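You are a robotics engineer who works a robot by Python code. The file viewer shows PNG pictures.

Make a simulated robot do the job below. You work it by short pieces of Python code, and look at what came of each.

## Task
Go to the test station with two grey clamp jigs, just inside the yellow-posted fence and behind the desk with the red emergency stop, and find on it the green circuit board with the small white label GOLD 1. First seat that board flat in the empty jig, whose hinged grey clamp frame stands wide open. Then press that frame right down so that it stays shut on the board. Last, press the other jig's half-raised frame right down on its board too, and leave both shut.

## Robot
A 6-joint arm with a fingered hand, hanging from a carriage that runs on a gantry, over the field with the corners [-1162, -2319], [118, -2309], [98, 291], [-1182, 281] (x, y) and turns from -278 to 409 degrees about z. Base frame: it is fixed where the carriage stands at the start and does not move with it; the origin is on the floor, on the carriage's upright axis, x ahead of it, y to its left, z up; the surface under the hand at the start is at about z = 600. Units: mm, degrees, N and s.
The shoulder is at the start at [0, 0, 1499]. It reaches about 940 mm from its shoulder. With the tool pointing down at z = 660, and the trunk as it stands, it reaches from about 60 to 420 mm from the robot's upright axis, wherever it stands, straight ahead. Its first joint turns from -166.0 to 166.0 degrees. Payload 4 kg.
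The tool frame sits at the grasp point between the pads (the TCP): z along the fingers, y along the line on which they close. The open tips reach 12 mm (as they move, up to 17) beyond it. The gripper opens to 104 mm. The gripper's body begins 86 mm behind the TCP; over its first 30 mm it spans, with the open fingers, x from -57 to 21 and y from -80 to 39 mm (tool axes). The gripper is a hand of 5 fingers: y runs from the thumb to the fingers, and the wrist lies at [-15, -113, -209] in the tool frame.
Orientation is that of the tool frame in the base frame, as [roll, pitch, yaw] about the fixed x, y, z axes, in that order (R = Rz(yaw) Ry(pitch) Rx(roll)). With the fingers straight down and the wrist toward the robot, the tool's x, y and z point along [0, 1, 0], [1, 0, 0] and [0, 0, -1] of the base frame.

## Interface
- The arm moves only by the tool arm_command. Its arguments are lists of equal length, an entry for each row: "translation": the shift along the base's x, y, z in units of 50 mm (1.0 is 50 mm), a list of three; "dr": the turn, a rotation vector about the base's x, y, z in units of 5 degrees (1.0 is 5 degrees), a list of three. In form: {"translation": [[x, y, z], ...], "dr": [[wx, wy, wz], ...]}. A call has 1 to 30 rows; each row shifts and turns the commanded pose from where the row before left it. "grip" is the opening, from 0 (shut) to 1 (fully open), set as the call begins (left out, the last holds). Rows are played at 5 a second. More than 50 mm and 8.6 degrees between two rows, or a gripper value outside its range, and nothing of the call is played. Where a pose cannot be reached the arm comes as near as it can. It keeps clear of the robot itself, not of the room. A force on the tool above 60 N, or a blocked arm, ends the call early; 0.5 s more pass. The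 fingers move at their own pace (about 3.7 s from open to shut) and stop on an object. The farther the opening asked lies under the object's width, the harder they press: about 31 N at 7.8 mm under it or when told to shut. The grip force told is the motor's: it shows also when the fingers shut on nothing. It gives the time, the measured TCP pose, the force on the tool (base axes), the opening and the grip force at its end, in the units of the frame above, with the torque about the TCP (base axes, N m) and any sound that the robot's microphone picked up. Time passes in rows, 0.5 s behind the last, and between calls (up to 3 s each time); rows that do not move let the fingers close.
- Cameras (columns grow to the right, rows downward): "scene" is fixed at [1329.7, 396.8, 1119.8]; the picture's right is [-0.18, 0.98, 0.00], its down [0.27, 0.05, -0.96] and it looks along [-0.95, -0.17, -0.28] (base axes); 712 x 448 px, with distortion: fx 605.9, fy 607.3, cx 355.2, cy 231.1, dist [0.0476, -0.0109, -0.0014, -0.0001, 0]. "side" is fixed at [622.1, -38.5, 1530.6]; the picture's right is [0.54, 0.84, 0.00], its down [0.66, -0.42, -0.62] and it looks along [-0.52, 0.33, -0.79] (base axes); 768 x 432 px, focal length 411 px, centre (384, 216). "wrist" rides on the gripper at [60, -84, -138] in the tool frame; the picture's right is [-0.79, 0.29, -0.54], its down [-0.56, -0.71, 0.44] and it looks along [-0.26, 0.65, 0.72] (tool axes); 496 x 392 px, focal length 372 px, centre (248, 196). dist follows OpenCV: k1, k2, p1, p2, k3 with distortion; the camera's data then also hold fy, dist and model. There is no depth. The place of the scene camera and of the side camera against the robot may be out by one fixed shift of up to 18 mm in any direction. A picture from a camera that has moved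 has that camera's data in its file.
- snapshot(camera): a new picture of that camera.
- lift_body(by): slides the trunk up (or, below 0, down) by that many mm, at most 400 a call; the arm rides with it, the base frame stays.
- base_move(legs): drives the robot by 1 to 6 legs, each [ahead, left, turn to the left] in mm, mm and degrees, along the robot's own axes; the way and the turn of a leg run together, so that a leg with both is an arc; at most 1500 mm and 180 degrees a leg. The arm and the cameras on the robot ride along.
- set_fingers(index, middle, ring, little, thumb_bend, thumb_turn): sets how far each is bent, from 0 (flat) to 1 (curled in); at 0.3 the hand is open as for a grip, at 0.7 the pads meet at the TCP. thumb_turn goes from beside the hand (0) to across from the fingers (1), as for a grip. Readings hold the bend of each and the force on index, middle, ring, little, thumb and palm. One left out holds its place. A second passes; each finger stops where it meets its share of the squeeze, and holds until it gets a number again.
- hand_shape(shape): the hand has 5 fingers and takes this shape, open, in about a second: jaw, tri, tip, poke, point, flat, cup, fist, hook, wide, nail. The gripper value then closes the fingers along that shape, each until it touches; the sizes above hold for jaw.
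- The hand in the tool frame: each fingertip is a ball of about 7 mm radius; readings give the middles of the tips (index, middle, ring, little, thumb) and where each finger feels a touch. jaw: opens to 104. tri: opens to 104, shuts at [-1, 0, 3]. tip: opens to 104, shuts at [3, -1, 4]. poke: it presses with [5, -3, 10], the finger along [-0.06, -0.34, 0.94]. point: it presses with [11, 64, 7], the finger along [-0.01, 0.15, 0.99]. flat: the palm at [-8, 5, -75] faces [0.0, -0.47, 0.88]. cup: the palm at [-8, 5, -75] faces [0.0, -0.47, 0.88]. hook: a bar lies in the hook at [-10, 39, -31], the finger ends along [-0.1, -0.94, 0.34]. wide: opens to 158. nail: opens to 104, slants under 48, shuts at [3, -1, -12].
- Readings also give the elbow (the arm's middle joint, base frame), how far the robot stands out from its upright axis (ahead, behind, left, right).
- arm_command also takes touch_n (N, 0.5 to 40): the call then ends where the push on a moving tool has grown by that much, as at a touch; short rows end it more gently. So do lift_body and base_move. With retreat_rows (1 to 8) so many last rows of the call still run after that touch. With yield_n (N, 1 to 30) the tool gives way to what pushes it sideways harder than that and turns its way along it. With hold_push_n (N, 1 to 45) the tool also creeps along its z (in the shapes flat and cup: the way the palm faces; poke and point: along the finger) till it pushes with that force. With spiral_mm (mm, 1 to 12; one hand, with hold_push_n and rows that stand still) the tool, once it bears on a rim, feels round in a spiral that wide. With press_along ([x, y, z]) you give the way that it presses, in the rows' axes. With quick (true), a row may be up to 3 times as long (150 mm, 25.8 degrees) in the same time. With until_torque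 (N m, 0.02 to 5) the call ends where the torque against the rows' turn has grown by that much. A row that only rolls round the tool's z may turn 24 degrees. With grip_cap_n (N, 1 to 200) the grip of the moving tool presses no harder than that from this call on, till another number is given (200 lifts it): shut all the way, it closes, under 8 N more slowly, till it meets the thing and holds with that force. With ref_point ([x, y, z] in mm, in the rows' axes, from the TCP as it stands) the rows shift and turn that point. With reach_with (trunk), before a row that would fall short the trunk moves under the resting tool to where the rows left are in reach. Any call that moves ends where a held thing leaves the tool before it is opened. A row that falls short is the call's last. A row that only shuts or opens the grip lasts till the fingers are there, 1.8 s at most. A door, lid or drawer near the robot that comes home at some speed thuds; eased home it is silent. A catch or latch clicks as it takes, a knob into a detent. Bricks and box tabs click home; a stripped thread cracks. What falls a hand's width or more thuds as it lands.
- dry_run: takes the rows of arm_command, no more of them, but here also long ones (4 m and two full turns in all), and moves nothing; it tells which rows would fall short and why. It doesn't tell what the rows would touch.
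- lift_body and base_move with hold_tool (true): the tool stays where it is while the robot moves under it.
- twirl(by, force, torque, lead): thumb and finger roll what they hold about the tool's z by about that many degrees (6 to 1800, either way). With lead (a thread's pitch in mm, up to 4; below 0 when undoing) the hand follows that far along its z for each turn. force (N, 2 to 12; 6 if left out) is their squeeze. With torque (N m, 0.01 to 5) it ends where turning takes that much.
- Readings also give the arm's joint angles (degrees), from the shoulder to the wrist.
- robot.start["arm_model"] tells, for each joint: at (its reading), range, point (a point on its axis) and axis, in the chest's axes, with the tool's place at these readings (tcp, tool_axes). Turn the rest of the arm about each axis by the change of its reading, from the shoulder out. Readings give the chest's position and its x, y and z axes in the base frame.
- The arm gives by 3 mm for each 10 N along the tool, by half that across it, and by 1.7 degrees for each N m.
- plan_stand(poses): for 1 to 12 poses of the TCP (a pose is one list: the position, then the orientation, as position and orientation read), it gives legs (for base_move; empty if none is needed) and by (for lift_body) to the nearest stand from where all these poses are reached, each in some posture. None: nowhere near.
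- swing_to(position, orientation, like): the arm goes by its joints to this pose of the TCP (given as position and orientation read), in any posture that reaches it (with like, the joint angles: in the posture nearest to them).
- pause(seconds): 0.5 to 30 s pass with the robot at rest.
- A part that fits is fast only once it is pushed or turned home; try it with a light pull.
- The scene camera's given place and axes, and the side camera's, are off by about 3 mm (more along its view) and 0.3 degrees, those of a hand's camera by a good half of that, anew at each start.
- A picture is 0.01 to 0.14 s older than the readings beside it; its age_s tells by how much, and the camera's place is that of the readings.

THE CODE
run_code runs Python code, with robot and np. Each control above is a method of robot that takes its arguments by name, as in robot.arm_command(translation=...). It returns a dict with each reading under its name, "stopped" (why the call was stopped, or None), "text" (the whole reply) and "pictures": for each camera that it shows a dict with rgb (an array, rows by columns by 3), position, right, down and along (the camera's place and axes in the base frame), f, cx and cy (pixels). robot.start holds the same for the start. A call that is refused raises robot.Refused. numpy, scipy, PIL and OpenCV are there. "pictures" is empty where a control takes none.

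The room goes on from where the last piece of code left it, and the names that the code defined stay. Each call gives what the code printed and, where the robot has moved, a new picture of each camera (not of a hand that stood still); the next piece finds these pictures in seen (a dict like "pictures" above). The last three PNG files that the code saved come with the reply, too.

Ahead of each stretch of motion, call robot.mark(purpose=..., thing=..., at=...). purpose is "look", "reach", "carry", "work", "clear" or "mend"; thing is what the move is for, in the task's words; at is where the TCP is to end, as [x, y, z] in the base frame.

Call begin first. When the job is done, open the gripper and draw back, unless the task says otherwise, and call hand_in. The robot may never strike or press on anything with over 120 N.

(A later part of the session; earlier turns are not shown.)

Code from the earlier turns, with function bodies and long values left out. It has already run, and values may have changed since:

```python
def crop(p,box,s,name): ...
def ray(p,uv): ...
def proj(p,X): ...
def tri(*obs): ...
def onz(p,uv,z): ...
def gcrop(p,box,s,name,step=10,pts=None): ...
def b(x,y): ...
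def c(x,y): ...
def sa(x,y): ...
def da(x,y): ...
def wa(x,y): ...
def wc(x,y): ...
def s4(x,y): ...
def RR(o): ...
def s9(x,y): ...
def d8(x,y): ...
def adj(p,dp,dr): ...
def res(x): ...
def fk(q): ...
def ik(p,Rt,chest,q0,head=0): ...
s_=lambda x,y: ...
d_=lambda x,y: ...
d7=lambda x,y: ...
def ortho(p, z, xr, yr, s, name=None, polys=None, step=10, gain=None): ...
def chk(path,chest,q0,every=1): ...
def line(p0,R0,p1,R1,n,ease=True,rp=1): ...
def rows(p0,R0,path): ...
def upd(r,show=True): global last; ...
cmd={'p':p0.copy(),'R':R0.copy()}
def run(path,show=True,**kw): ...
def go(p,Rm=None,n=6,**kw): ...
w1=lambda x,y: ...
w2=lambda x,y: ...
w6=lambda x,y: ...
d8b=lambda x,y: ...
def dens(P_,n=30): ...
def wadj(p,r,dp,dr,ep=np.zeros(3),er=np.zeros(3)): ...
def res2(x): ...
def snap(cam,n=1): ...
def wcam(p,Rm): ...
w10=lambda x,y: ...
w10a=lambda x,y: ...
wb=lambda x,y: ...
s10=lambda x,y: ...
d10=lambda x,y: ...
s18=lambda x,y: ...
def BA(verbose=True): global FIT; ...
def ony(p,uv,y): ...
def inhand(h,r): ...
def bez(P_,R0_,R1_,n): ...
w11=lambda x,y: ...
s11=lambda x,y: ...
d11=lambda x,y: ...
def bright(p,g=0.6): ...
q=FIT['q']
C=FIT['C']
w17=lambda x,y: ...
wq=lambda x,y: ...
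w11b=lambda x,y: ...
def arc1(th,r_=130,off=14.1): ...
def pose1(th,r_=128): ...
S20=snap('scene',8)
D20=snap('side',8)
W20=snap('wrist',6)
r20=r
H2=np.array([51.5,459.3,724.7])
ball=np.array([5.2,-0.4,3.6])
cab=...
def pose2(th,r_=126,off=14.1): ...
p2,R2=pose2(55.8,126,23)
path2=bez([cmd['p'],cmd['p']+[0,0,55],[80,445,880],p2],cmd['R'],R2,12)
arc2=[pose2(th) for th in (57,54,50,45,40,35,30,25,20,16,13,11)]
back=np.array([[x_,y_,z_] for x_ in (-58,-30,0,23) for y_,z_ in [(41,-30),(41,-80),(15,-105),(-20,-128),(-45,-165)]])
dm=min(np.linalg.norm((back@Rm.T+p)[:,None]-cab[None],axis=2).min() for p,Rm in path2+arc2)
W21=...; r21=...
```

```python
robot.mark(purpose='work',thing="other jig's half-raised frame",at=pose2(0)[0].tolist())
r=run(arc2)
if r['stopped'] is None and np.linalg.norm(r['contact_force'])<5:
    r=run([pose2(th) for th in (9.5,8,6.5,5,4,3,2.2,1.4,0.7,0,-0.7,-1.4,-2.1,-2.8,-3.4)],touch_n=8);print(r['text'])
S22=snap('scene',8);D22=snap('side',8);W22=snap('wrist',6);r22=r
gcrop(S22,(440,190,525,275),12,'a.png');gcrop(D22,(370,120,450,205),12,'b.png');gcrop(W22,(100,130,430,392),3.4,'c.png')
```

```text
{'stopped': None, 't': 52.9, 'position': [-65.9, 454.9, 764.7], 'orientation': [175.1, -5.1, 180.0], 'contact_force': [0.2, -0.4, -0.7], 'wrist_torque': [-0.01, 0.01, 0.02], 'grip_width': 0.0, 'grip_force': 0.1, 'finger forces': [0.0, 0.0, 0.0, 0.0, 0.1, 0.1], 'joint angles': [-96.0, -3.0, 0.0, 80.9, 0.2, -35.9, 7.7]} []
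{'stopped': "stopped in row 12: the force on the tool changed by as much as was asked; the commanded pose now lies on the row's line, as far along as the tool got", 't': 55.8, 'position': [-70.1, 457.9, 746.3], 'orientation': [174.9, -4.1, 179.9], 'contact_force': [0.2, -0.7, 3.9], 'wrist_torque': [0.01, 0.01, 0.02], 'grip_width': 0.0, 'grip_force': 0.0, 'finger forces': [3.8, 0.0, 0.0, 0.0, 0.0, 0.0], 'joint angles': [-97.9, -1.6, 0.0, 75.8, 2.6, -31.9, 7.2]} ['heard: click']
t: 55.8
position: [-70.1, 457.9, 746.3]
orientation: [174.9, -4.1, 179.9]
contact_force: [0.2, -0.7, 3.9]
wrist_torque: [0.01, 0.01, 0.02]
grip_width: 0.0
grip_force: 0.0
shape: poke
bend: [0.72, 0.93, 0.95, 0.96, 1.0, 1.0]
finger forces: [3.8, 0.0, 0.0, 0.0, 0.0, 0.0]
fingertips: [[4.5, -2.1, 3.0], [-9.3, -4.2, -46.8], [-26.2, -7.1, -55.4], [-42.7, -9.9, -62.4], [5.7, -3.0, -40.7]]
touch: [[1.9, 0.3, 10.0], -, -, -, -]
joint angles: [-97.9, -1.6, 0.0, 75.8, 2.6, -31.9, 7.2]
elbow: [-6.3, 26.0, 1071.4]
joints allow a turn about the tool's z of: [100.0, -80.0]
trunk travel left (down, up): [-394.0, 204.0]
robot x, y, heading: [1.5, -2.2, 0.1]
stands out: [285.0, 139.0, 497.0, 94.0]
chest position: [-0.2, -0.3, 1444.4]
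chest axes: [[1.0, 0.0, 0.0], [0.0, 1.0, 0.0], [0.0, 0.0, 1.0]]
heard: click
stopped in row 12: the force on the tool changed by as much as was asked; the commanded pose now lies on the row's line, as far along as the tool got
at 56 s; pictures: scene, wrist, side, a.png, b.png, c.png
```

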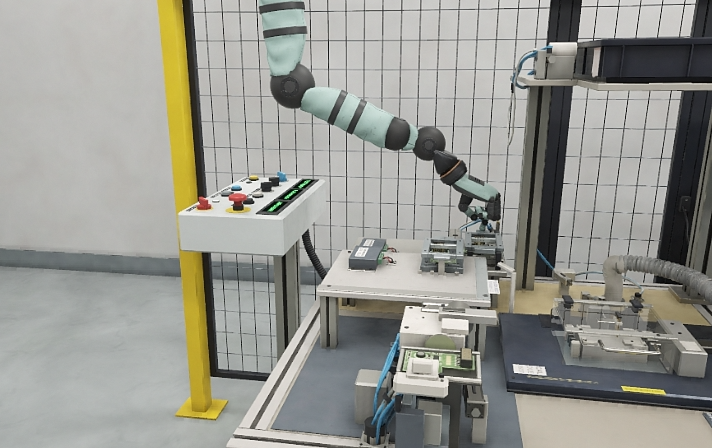

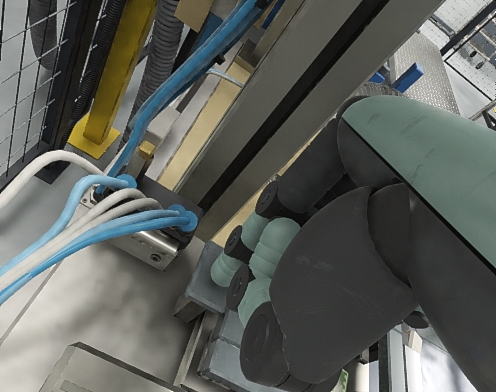

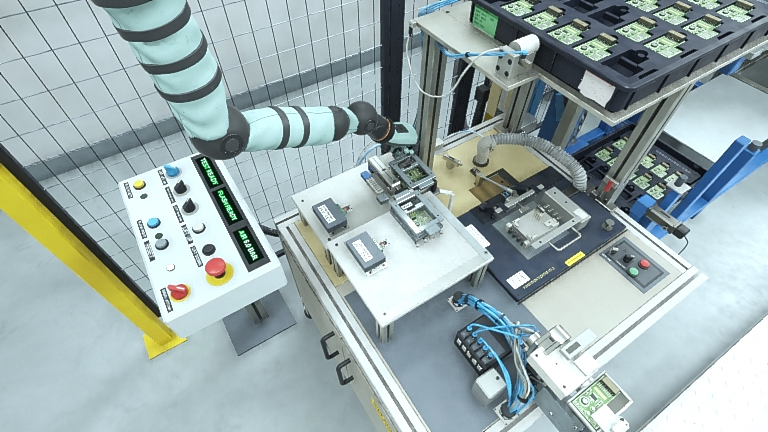

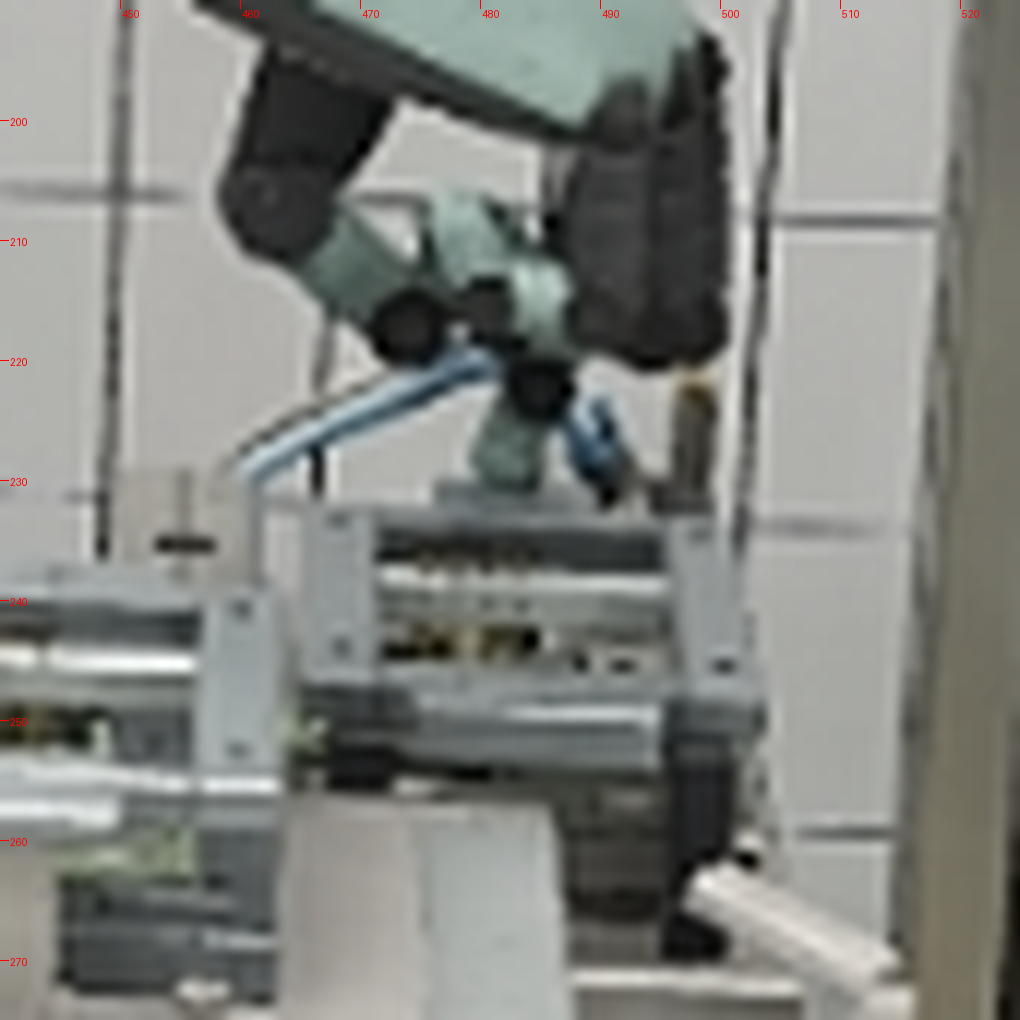

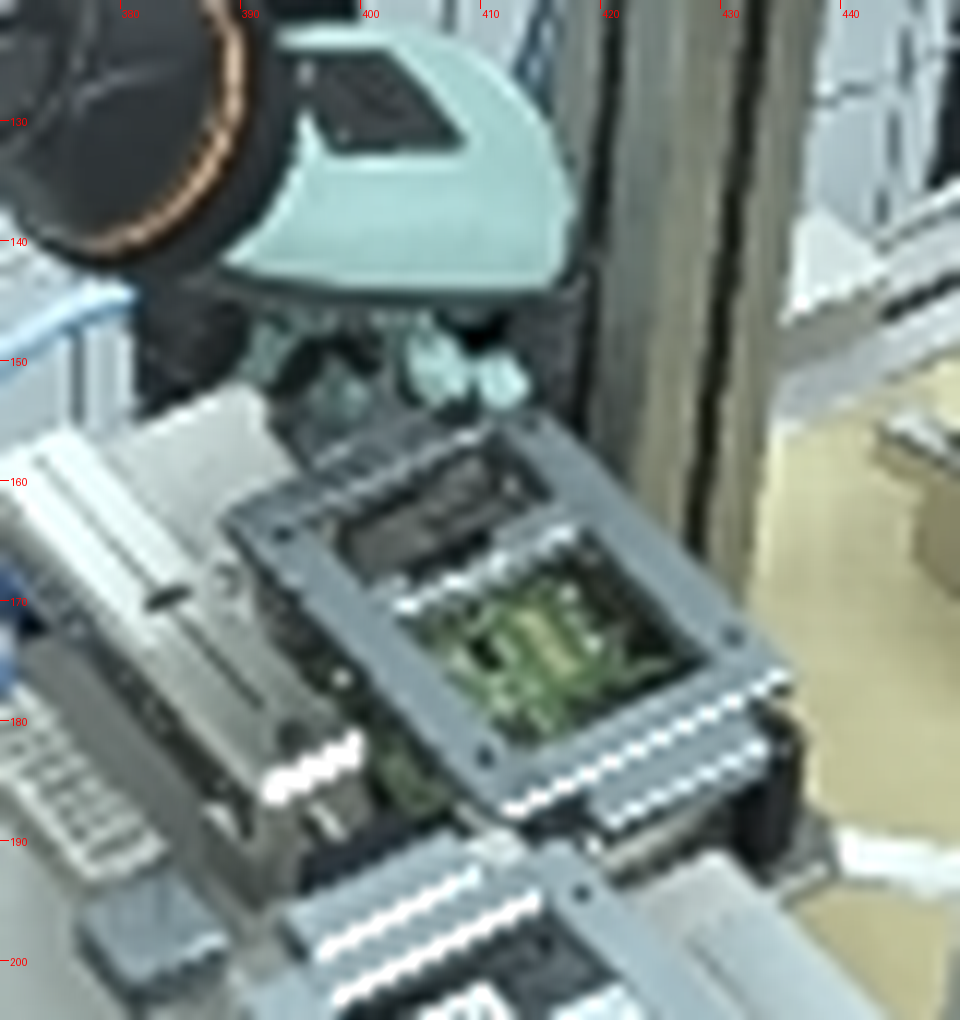

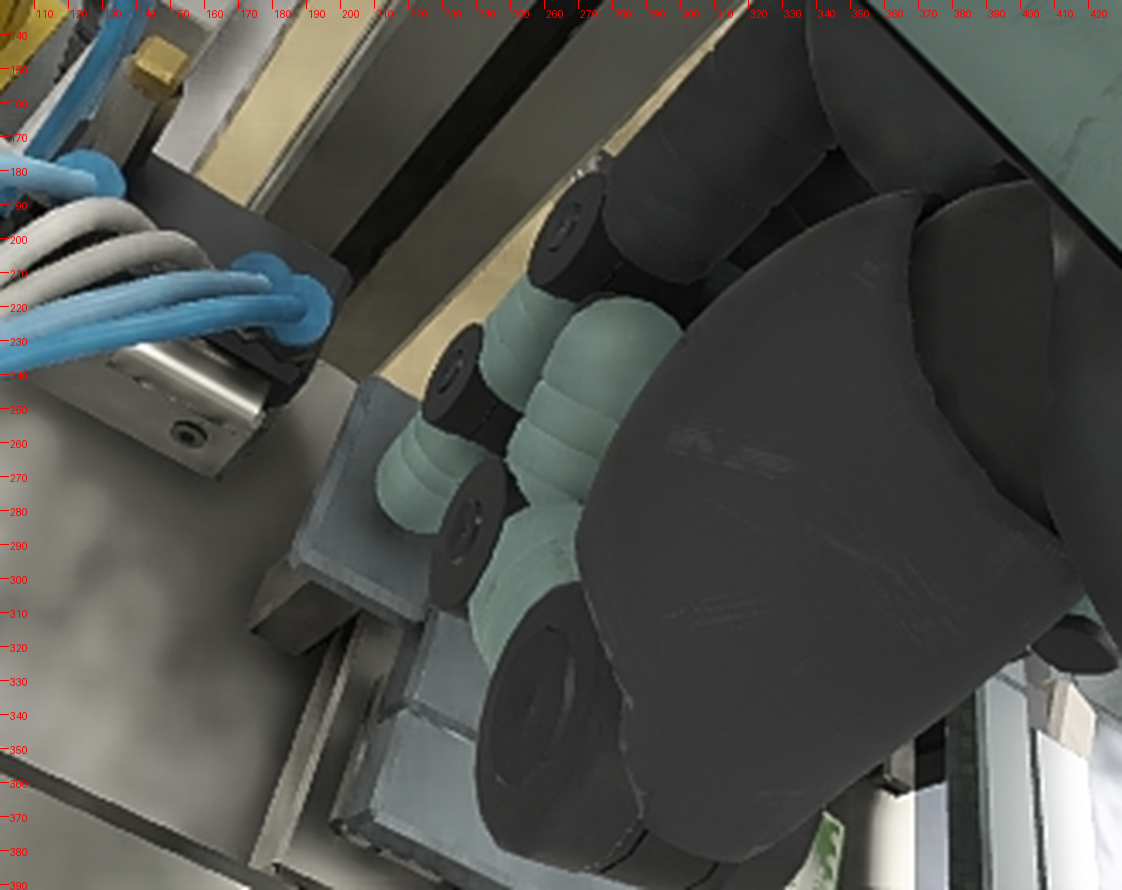

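```python
s22=lambda x,y:(440+x/12,190+y/12); d22=lambda x,y:(370+x/12,120+y/12); s21=lambda x,y:(405+x/8,150+y/8); d21=lambda x,y:(370+x/8,130+y/8)
for n,s,d in [('2 far L',s22(339,519),d22(284,535)),('2 far R',s22(699,536),d22(531,424)),('2 near L',s22(341,647),d22(487,756)),('2 near R',s22(724,665),d22(736,635)),
 ('1 hinge L',s21(180,715),d21(207,604)),('1 hinge R',s21(440,724),d21(389,515)),('1 latch L',s21(162,803),d21(358,779)),('1 latch R',s21(438,820),d21(544,684))]:
    print(n,tri((C['S'],s),(C['D'],d)))
w22=lambda x,y:(100+x/3.4,130+y/3.4); w20=lambda x,y:(x/3.4,100+y/3.4)
C['W22']=wadj(W22,r22,q['Wp'],q['Wr']);C['W20']=wadj(W20,r20,q['Wp'],q['Wr']);C['W21']=wadj(W21,r21,q['Wp'],q['Wr'])
print('tab2',ony(C['W22'],w22(300,548),444.5),ony(C['W22'],w22(372,376),474.5),'frame corner',ony(C['W22'],w22(352,812),419))
print('tab1',ony(C['W20'],w20(765,740),359),'frame corner',ony(C['W20'],w20(560,862),334),ony(C['W20'],w20(473,754),339.5))
print('latch2',tri((C['W17'],wq(181,514)),(C['W21'],(56.5,293))))
gcrop(W21,(0,240,200,392),6,'a.png')
```

```text
2 far L (array([-51.4, 424.7, 735.4]), [0.2, 0.2])
2 far R (array([-50.3, 492.5, 736. ]), [0.5, 0.5])
2 near L (array([ 29. , 425.3, 734. ]), [0.3, 0.3])
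2 near R (array([ 28.9, 493.4, 734.3]), [0.4, 0.4])
1 hinge L (array([ 88.3, 339. , 757.3]), [0.2, 0.2])
1 hinge R (array([ 89.5, 406.6, 758.6]), [0.0, 0.0])
1 latch L (array([168.2, 339.5, 757.9]), [0.1, 0.1])
1 latch R (array([168.9, 407.3, 757.6]), [0.1, 0.1])
tab2 [-84.8 444.5 731.7] [-84.8 474.5 731.8] frame corner [-65.  419.  727.8]
tab1 [203.1 359.  759.9] frame corner [184.1 334.  760.7] [169.4 339.5 761.4]
latch2 (array([-75.5, 459.1, 725.9]), [0.4, 0.4])
at 56 s; pictures: a.png
```

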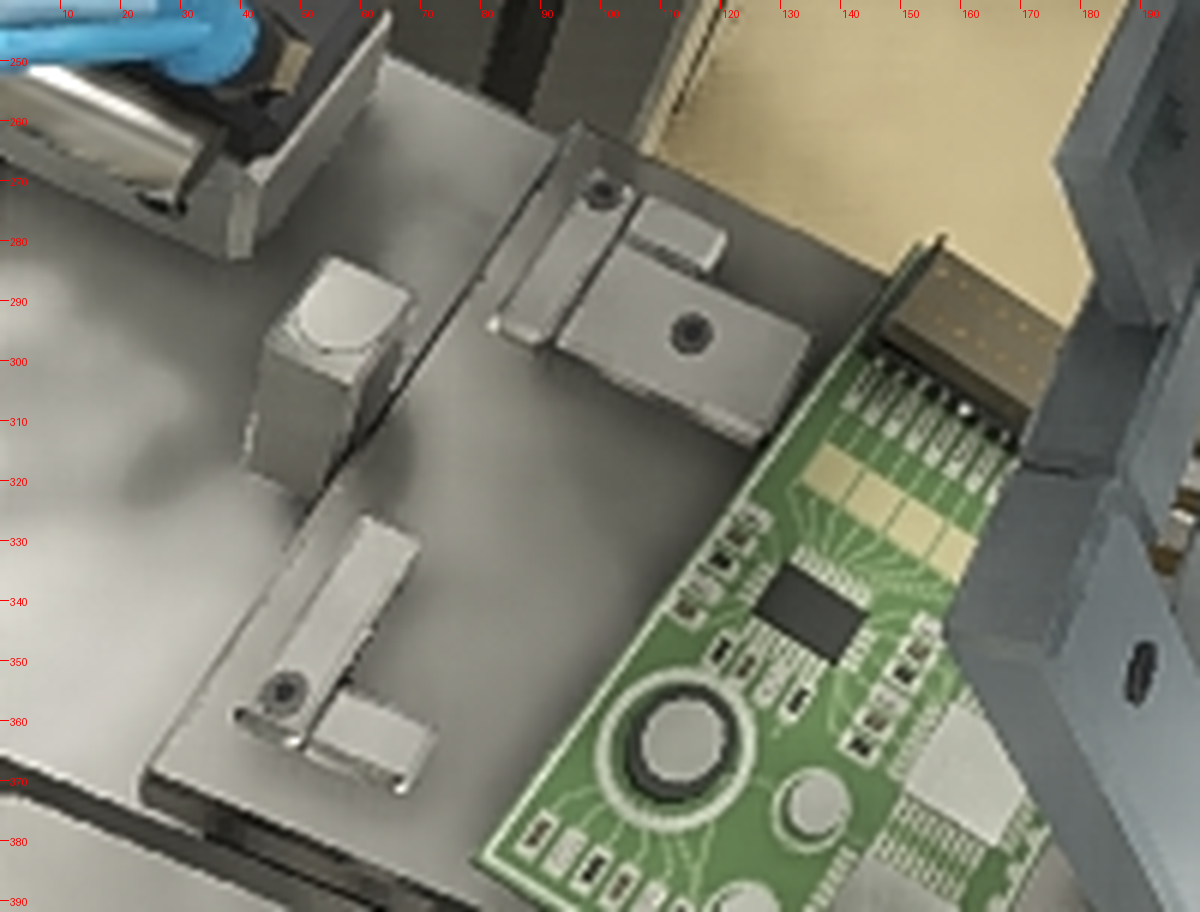

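```python
robot.mark(purpose='work',thing="other jig's half-raised frame",at=(cmd['p']+[0,0,-3.5]).tolist())
r=run([(cmd['p']+[0,0,-z],cmd['R']) for z in (1,2,2.8,3.5,3.5,3.5)],touch_n=16);print(r['text']);r23=r
S23=snap('scene',8);D23=snap('side',8);W23=snap('wrist',6)
gcrop(S23,(440,190,525,275),12,'a.png');gcrop(D23,(370,120,450,205),12,'b.png');gcrop(W23,(100,130,430,392),3.4,'c.png')
```

```text
{'stopped': None, 't': 57.3, 'position': [-71.0, 459.4, 745.3], 'orientation': [174.6, -4.1, -180.0], 'contact_force': [-0.1, -1.0, 9.7], 'wrist_torque': [0.01, 0.02, -0.01], 'grip_width': 0.0, 'grip_force': 0.0, 'finger forces': [9.9, 0.0, 0.0, 0.1, 0.0, 0.0], 'joint angles': [-97.8, -1.6, 0.0, 75.5, 2.6, -31.4, 7.2]} []
t: 57.3
position: [-71.0, 459.4, 745.3]
orientation: [174.6, -4.1, -180.0]
contact_force: [-0.1, -1.0, 9.7]
mean force: [-0.35, -0.61, 9.5]
wrist_torque: [0.01, 0.02, -0.01]
grip_width: 0.0
grip_force: 0.0
shape: poke
bend: [0.71, 0.93, 0.95, 0.96, 1.0, 1.0]
finger forces: [9.9, 0.0, 0.0, 0.1, 0.0, 0.0]
fingertips: [[4.9, -1.0, 3.2], [-9.3, -4.2, -46.8], [-26.2, -7.1, -55.4], [-42.7, -9.9, -62.4], [5.7, -3.0, -40.7]]
touch: [[1.9, 2.3, 10.4], -, -, -, -]
joint angles: [-97.8, -1.6, 0.0, 75.5, 2.6, -31.4, 7.2]
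elbow: [-6.3, 26.0, 1071.4]
joints allow a turn about the tool's z of: [100.0, -80.0]
trunk travel left (down, up): [-394.0, 204.0]
robot x, y, heading: [1.5, -2.2, 0.1]
stands out: [285.0, 139.0, 498.0, 94.0]
chest position: [-0.3, 0.1, 1444.5]
chest axes: [[1.0, 0.0, -0.0001], [0.0, 1.0, 0.0004], [0.0001, -0.0004, 1.0]]
at 57 s; pictures: scene, wrist, side, a.png, b.png, c.png
```

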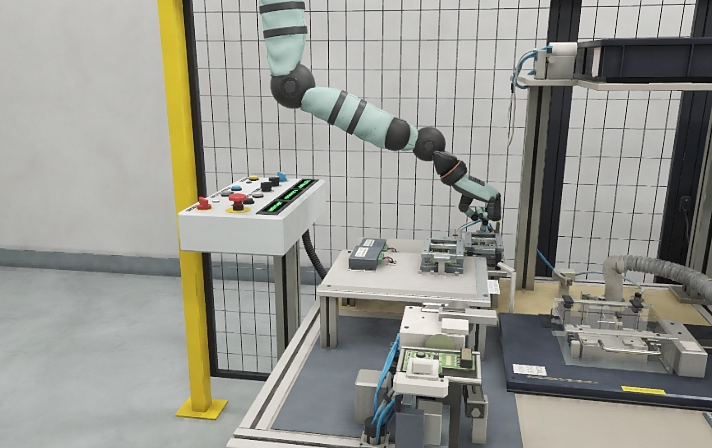

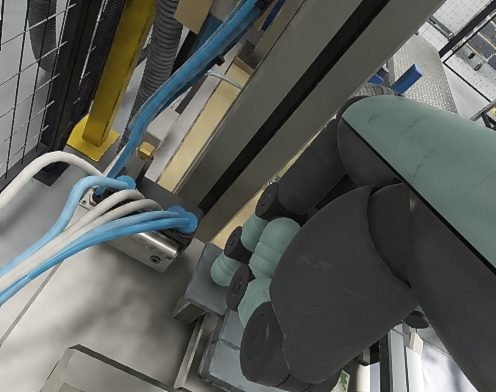

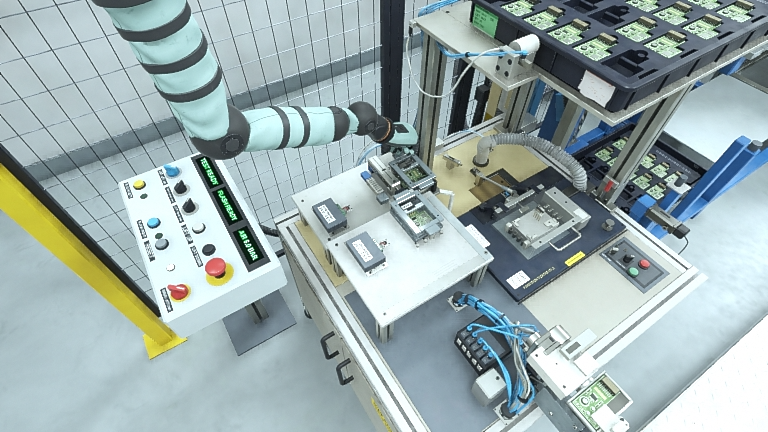

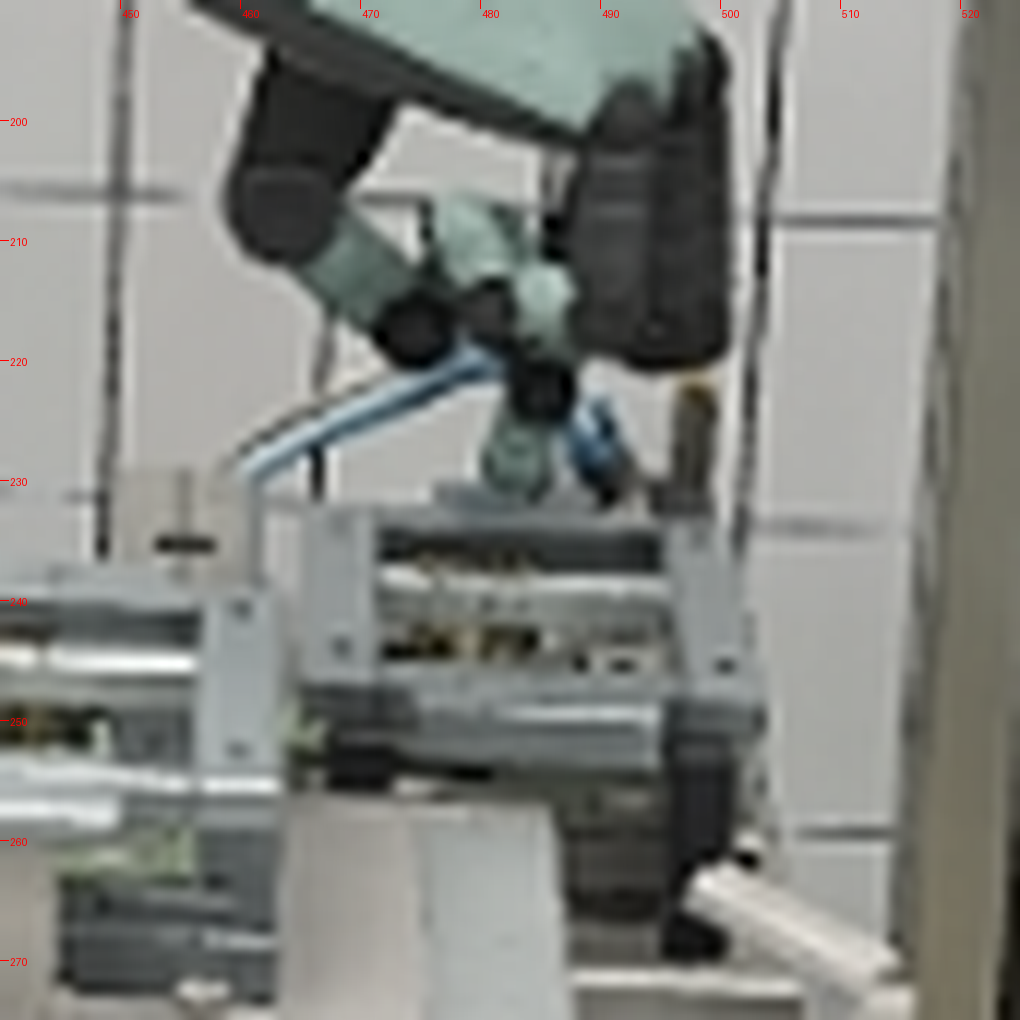

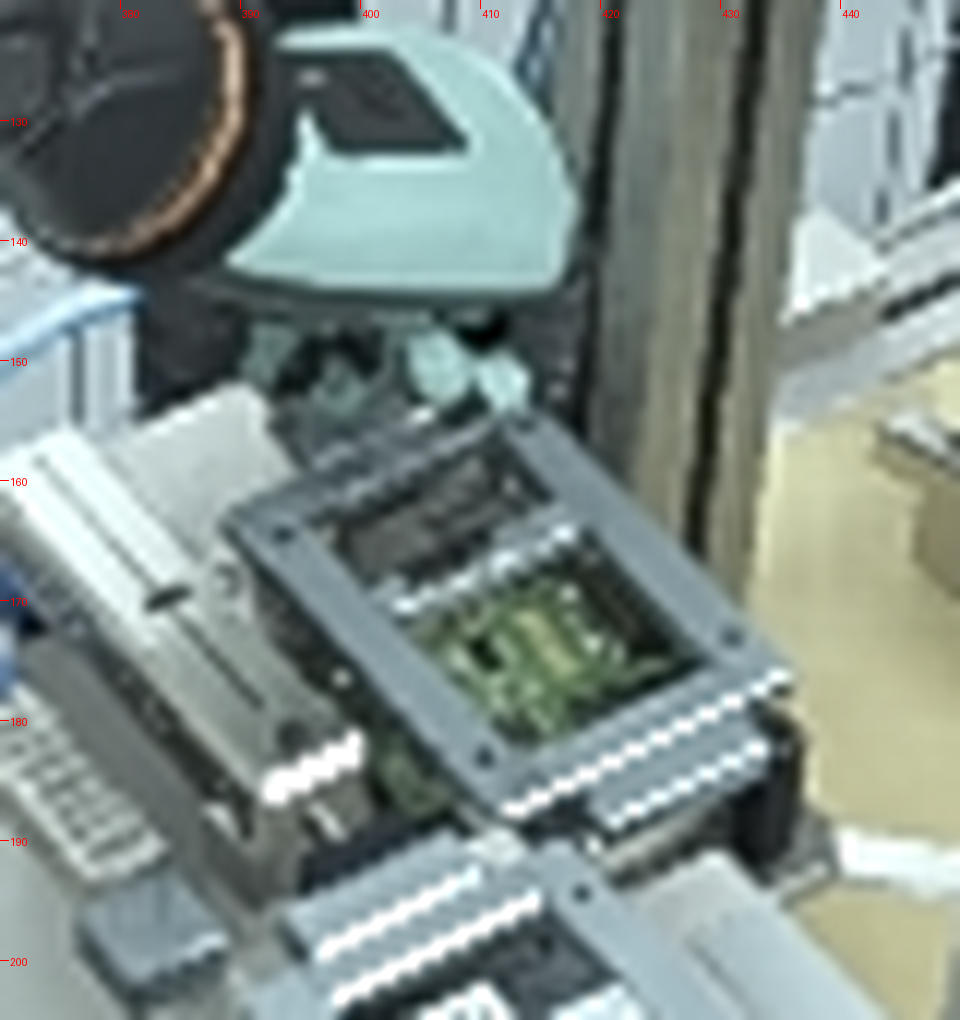

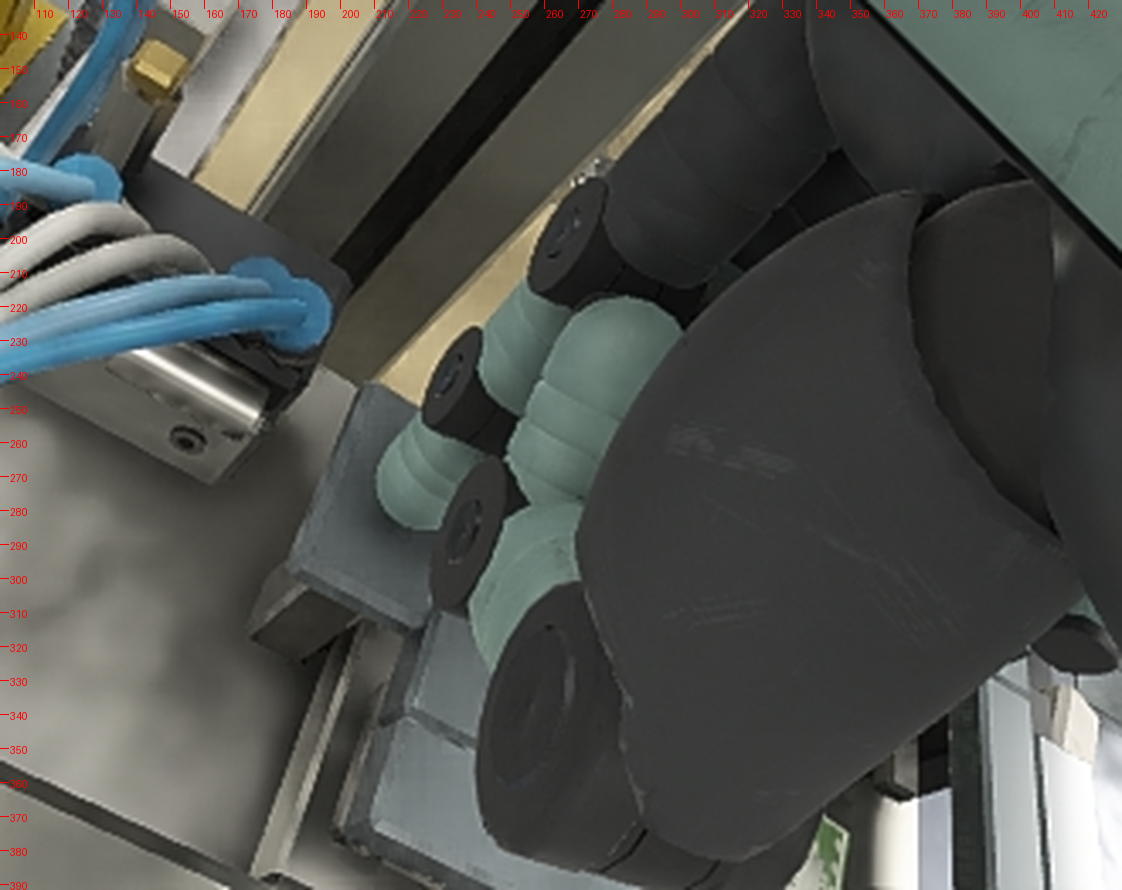

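```python
end=np.array([30,395,875.])
robot.mark(purpose='clear',thing="other jig's frame",at=end.tolist())
r=run(bez([cmd['p'],cmd['p']+[0,0,60],[-20,425,850],end],cmd['R'],RR([180,0,180]),10))
r=upd(robot.hand_shape(shape='jaw'));r24=r
_=snap('side',3);S24=snap('scene',12);D24=snap('side',12);W24=snap('wrist',6)
gcrop(S24,(405,205,525,285),9,'a.png');gcrop(D24,(370,135,460,255),9,'b.png');gcrop(W24,(0,200,260,392),4.4,'c.png')
```

```text
{'stopped': None, 't': 59.8, 'position': [30.1, 394.1, 873.3], 'orientation': [179.9, 0.1, -179.9], 'contact_force': [-0.3, -1.2, 0.3], 'wrist_torque': [-0.02, 0.02, -0.01], 'grip_width': 0.0, 'grip_force': 0.0, 'finger forces': [0.0, 0.0, 0.1, 0.0, 0.1, 0.0], 'joint angles': [-76.2, -11.7, 0.0, 111.1, -17.8, -62.0, 4.5]} []
{'stopped': None, 't': 60.7, 'position': [30.1, 394.3, 873.0], 'orientation': [-179.8, 0.1, 180.0], 'contact_force': [-0.4, 0.0, 0.0], 'wrist_torque': [-0.02, -0.05, 0.01], 'grip_width': 92.8, 'grip_force': 0.0, 'finger forces': [0.1, 0.0, 0.1, 0.0, 0.1, 0.0], 'joint angles': [-76.3, -11.7, 0.0, 111.0, -17.7, -62.1, 4.5]} []
at 71 s; pictures: scene, wrist, side, a.png, b.png, c.png
```

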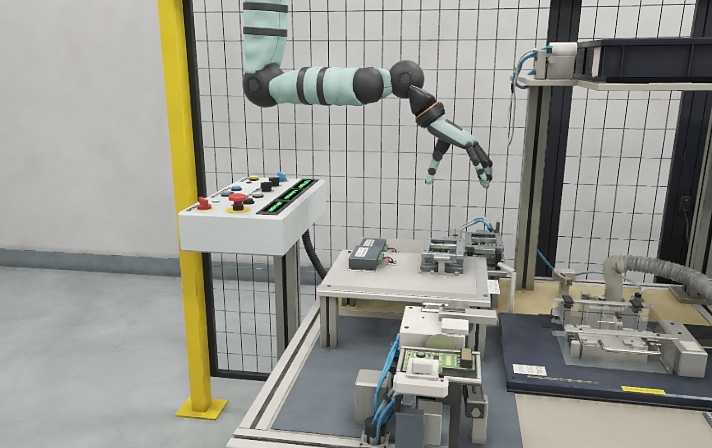

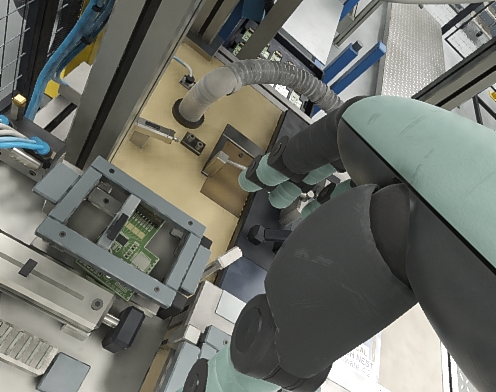

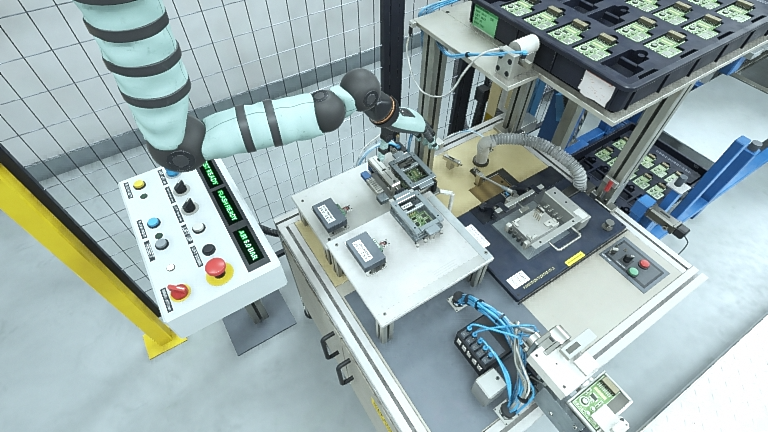

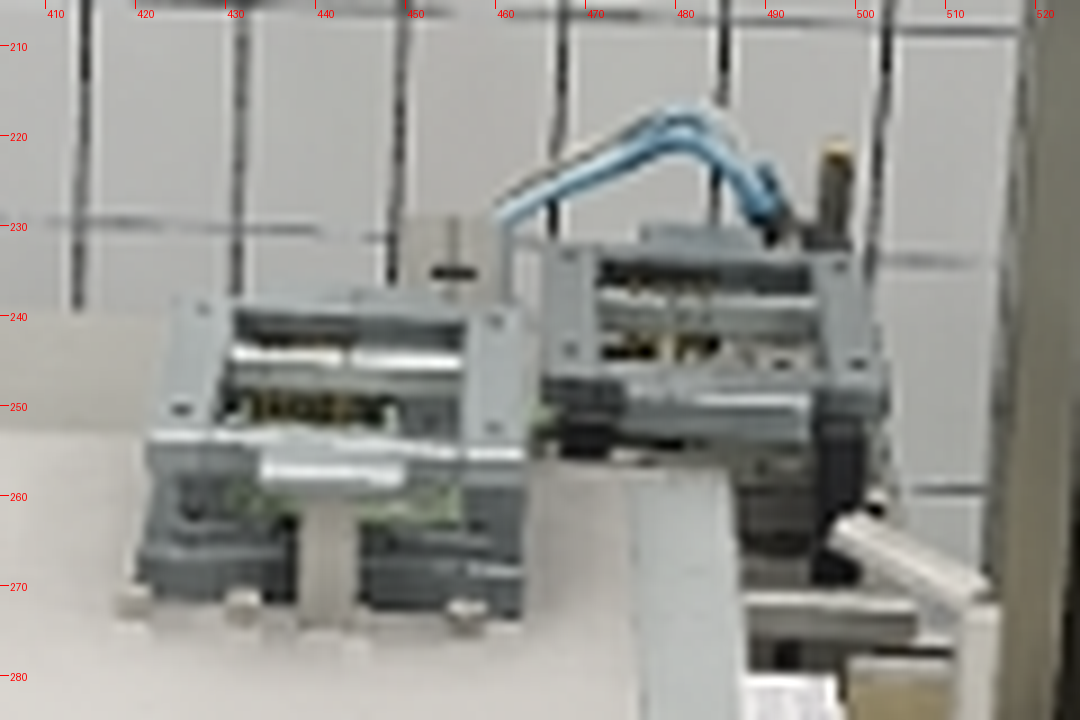

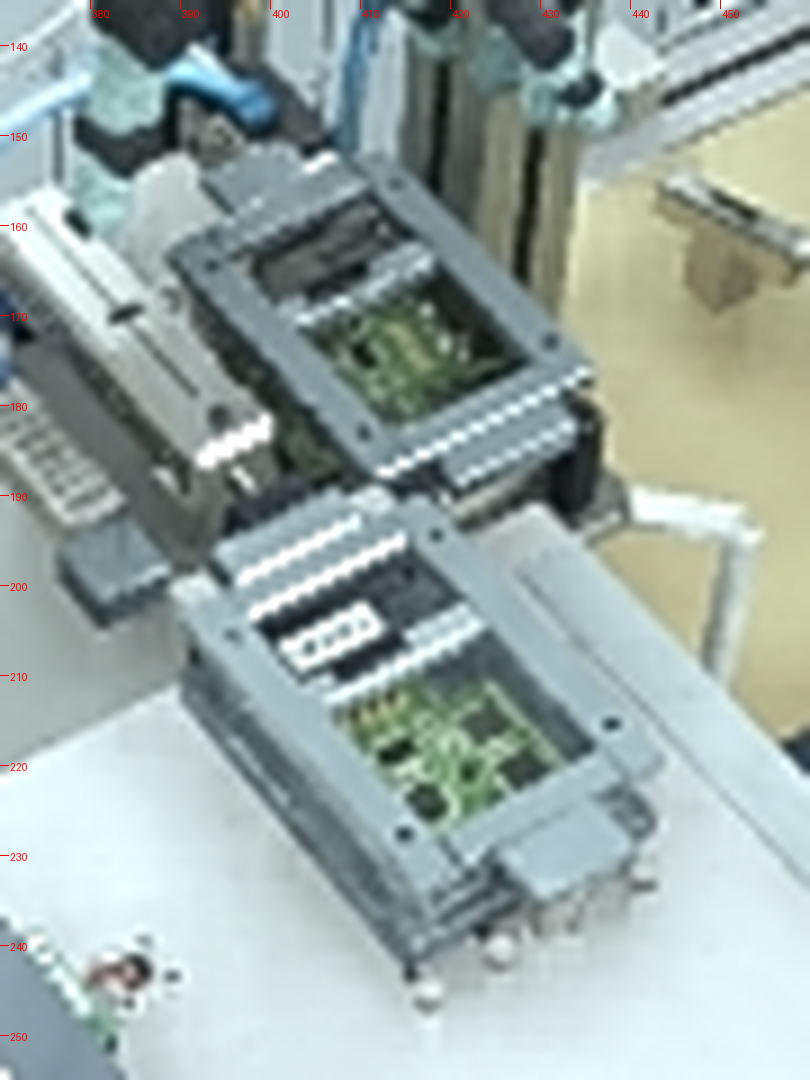

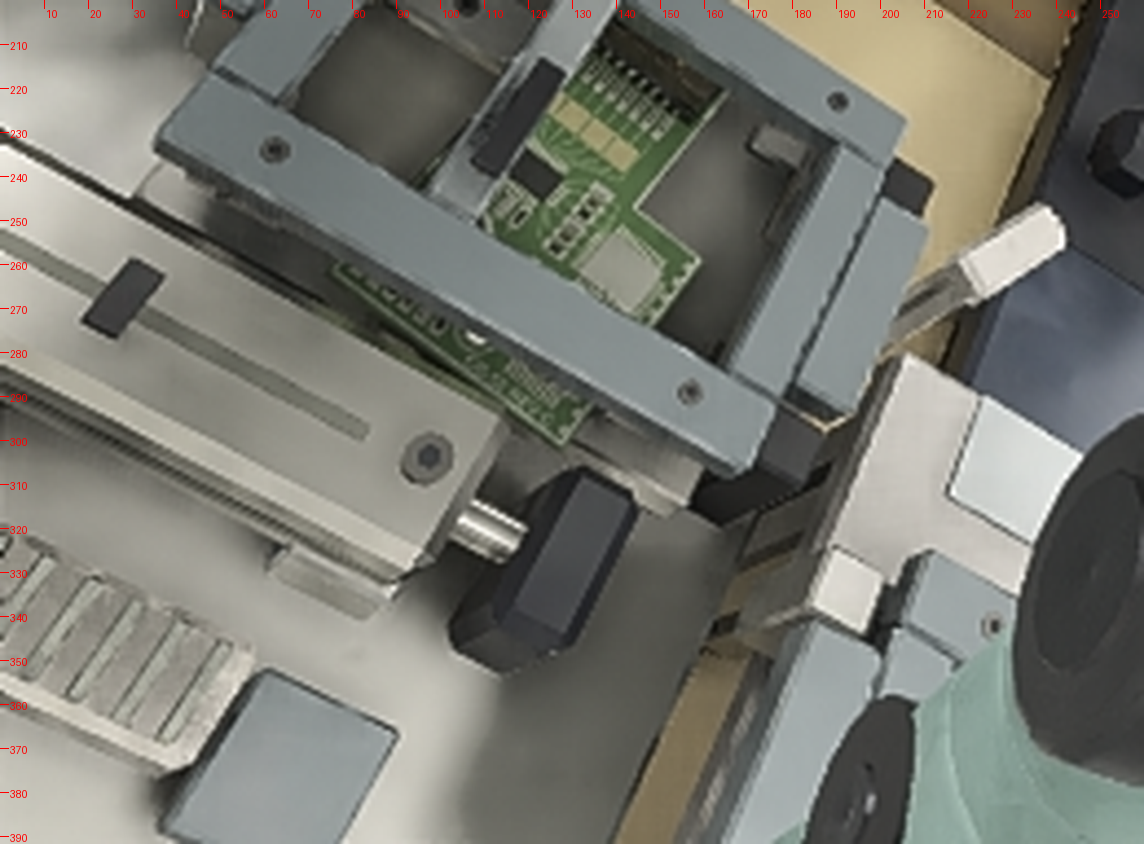

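```python
C['W24']=wadj(W24,r24,q['Wp'],q['Wr'])
s24=lambda x,y:(405+x/9,205+y/9); d24=lambda x,y:(370+x/9,135+y/9); w24=lambda x,y:(x/4.4,200+y/4.4)
a=tri((C['S'],s24(569,256)),(C['D'],d24(211,266)),(C['W24'],w24(275,150)));b_=tri((C['S'],s24(569,349)),(C['D'],d24(364,432)),(C['W24'],w24(691,391)))
print(a,b_,np.degrees(np.arctan2(a[0][2]-b_[0][2],b_[0][0]-a[0][0])))
print('board2 corners now',[onz(C['W24'],w24(*u),709) for u in [(563,447),(703,262),(638,207)]],'before',[onz(C['W11'],w11b(*u),709) for u in [(533,700),(735,541),(652,459)]])
```

```text
(array([-51.6, 424.6, 735.1]), [0.3, 0.4, 0.4]) (array([ 28.9, 425.1, 734.3]), [0.5, 0.1, 0.5]) 0.5693803072478376
board2 corners now [array([ 18., 415., 709.]), array([ 24.3, 460.3, 709. ]), array([  7.5, 463.1, 709. ])] before [array([ 16.7, 414.5, 709. ]), array([ 23.2, 460.4, 709. ]), array([  6.9, 464.1, 709. ])]
at 71 s; pictures: none, as the robot has not moved
```

Request:
hand_in()

```text
Handed in.
```

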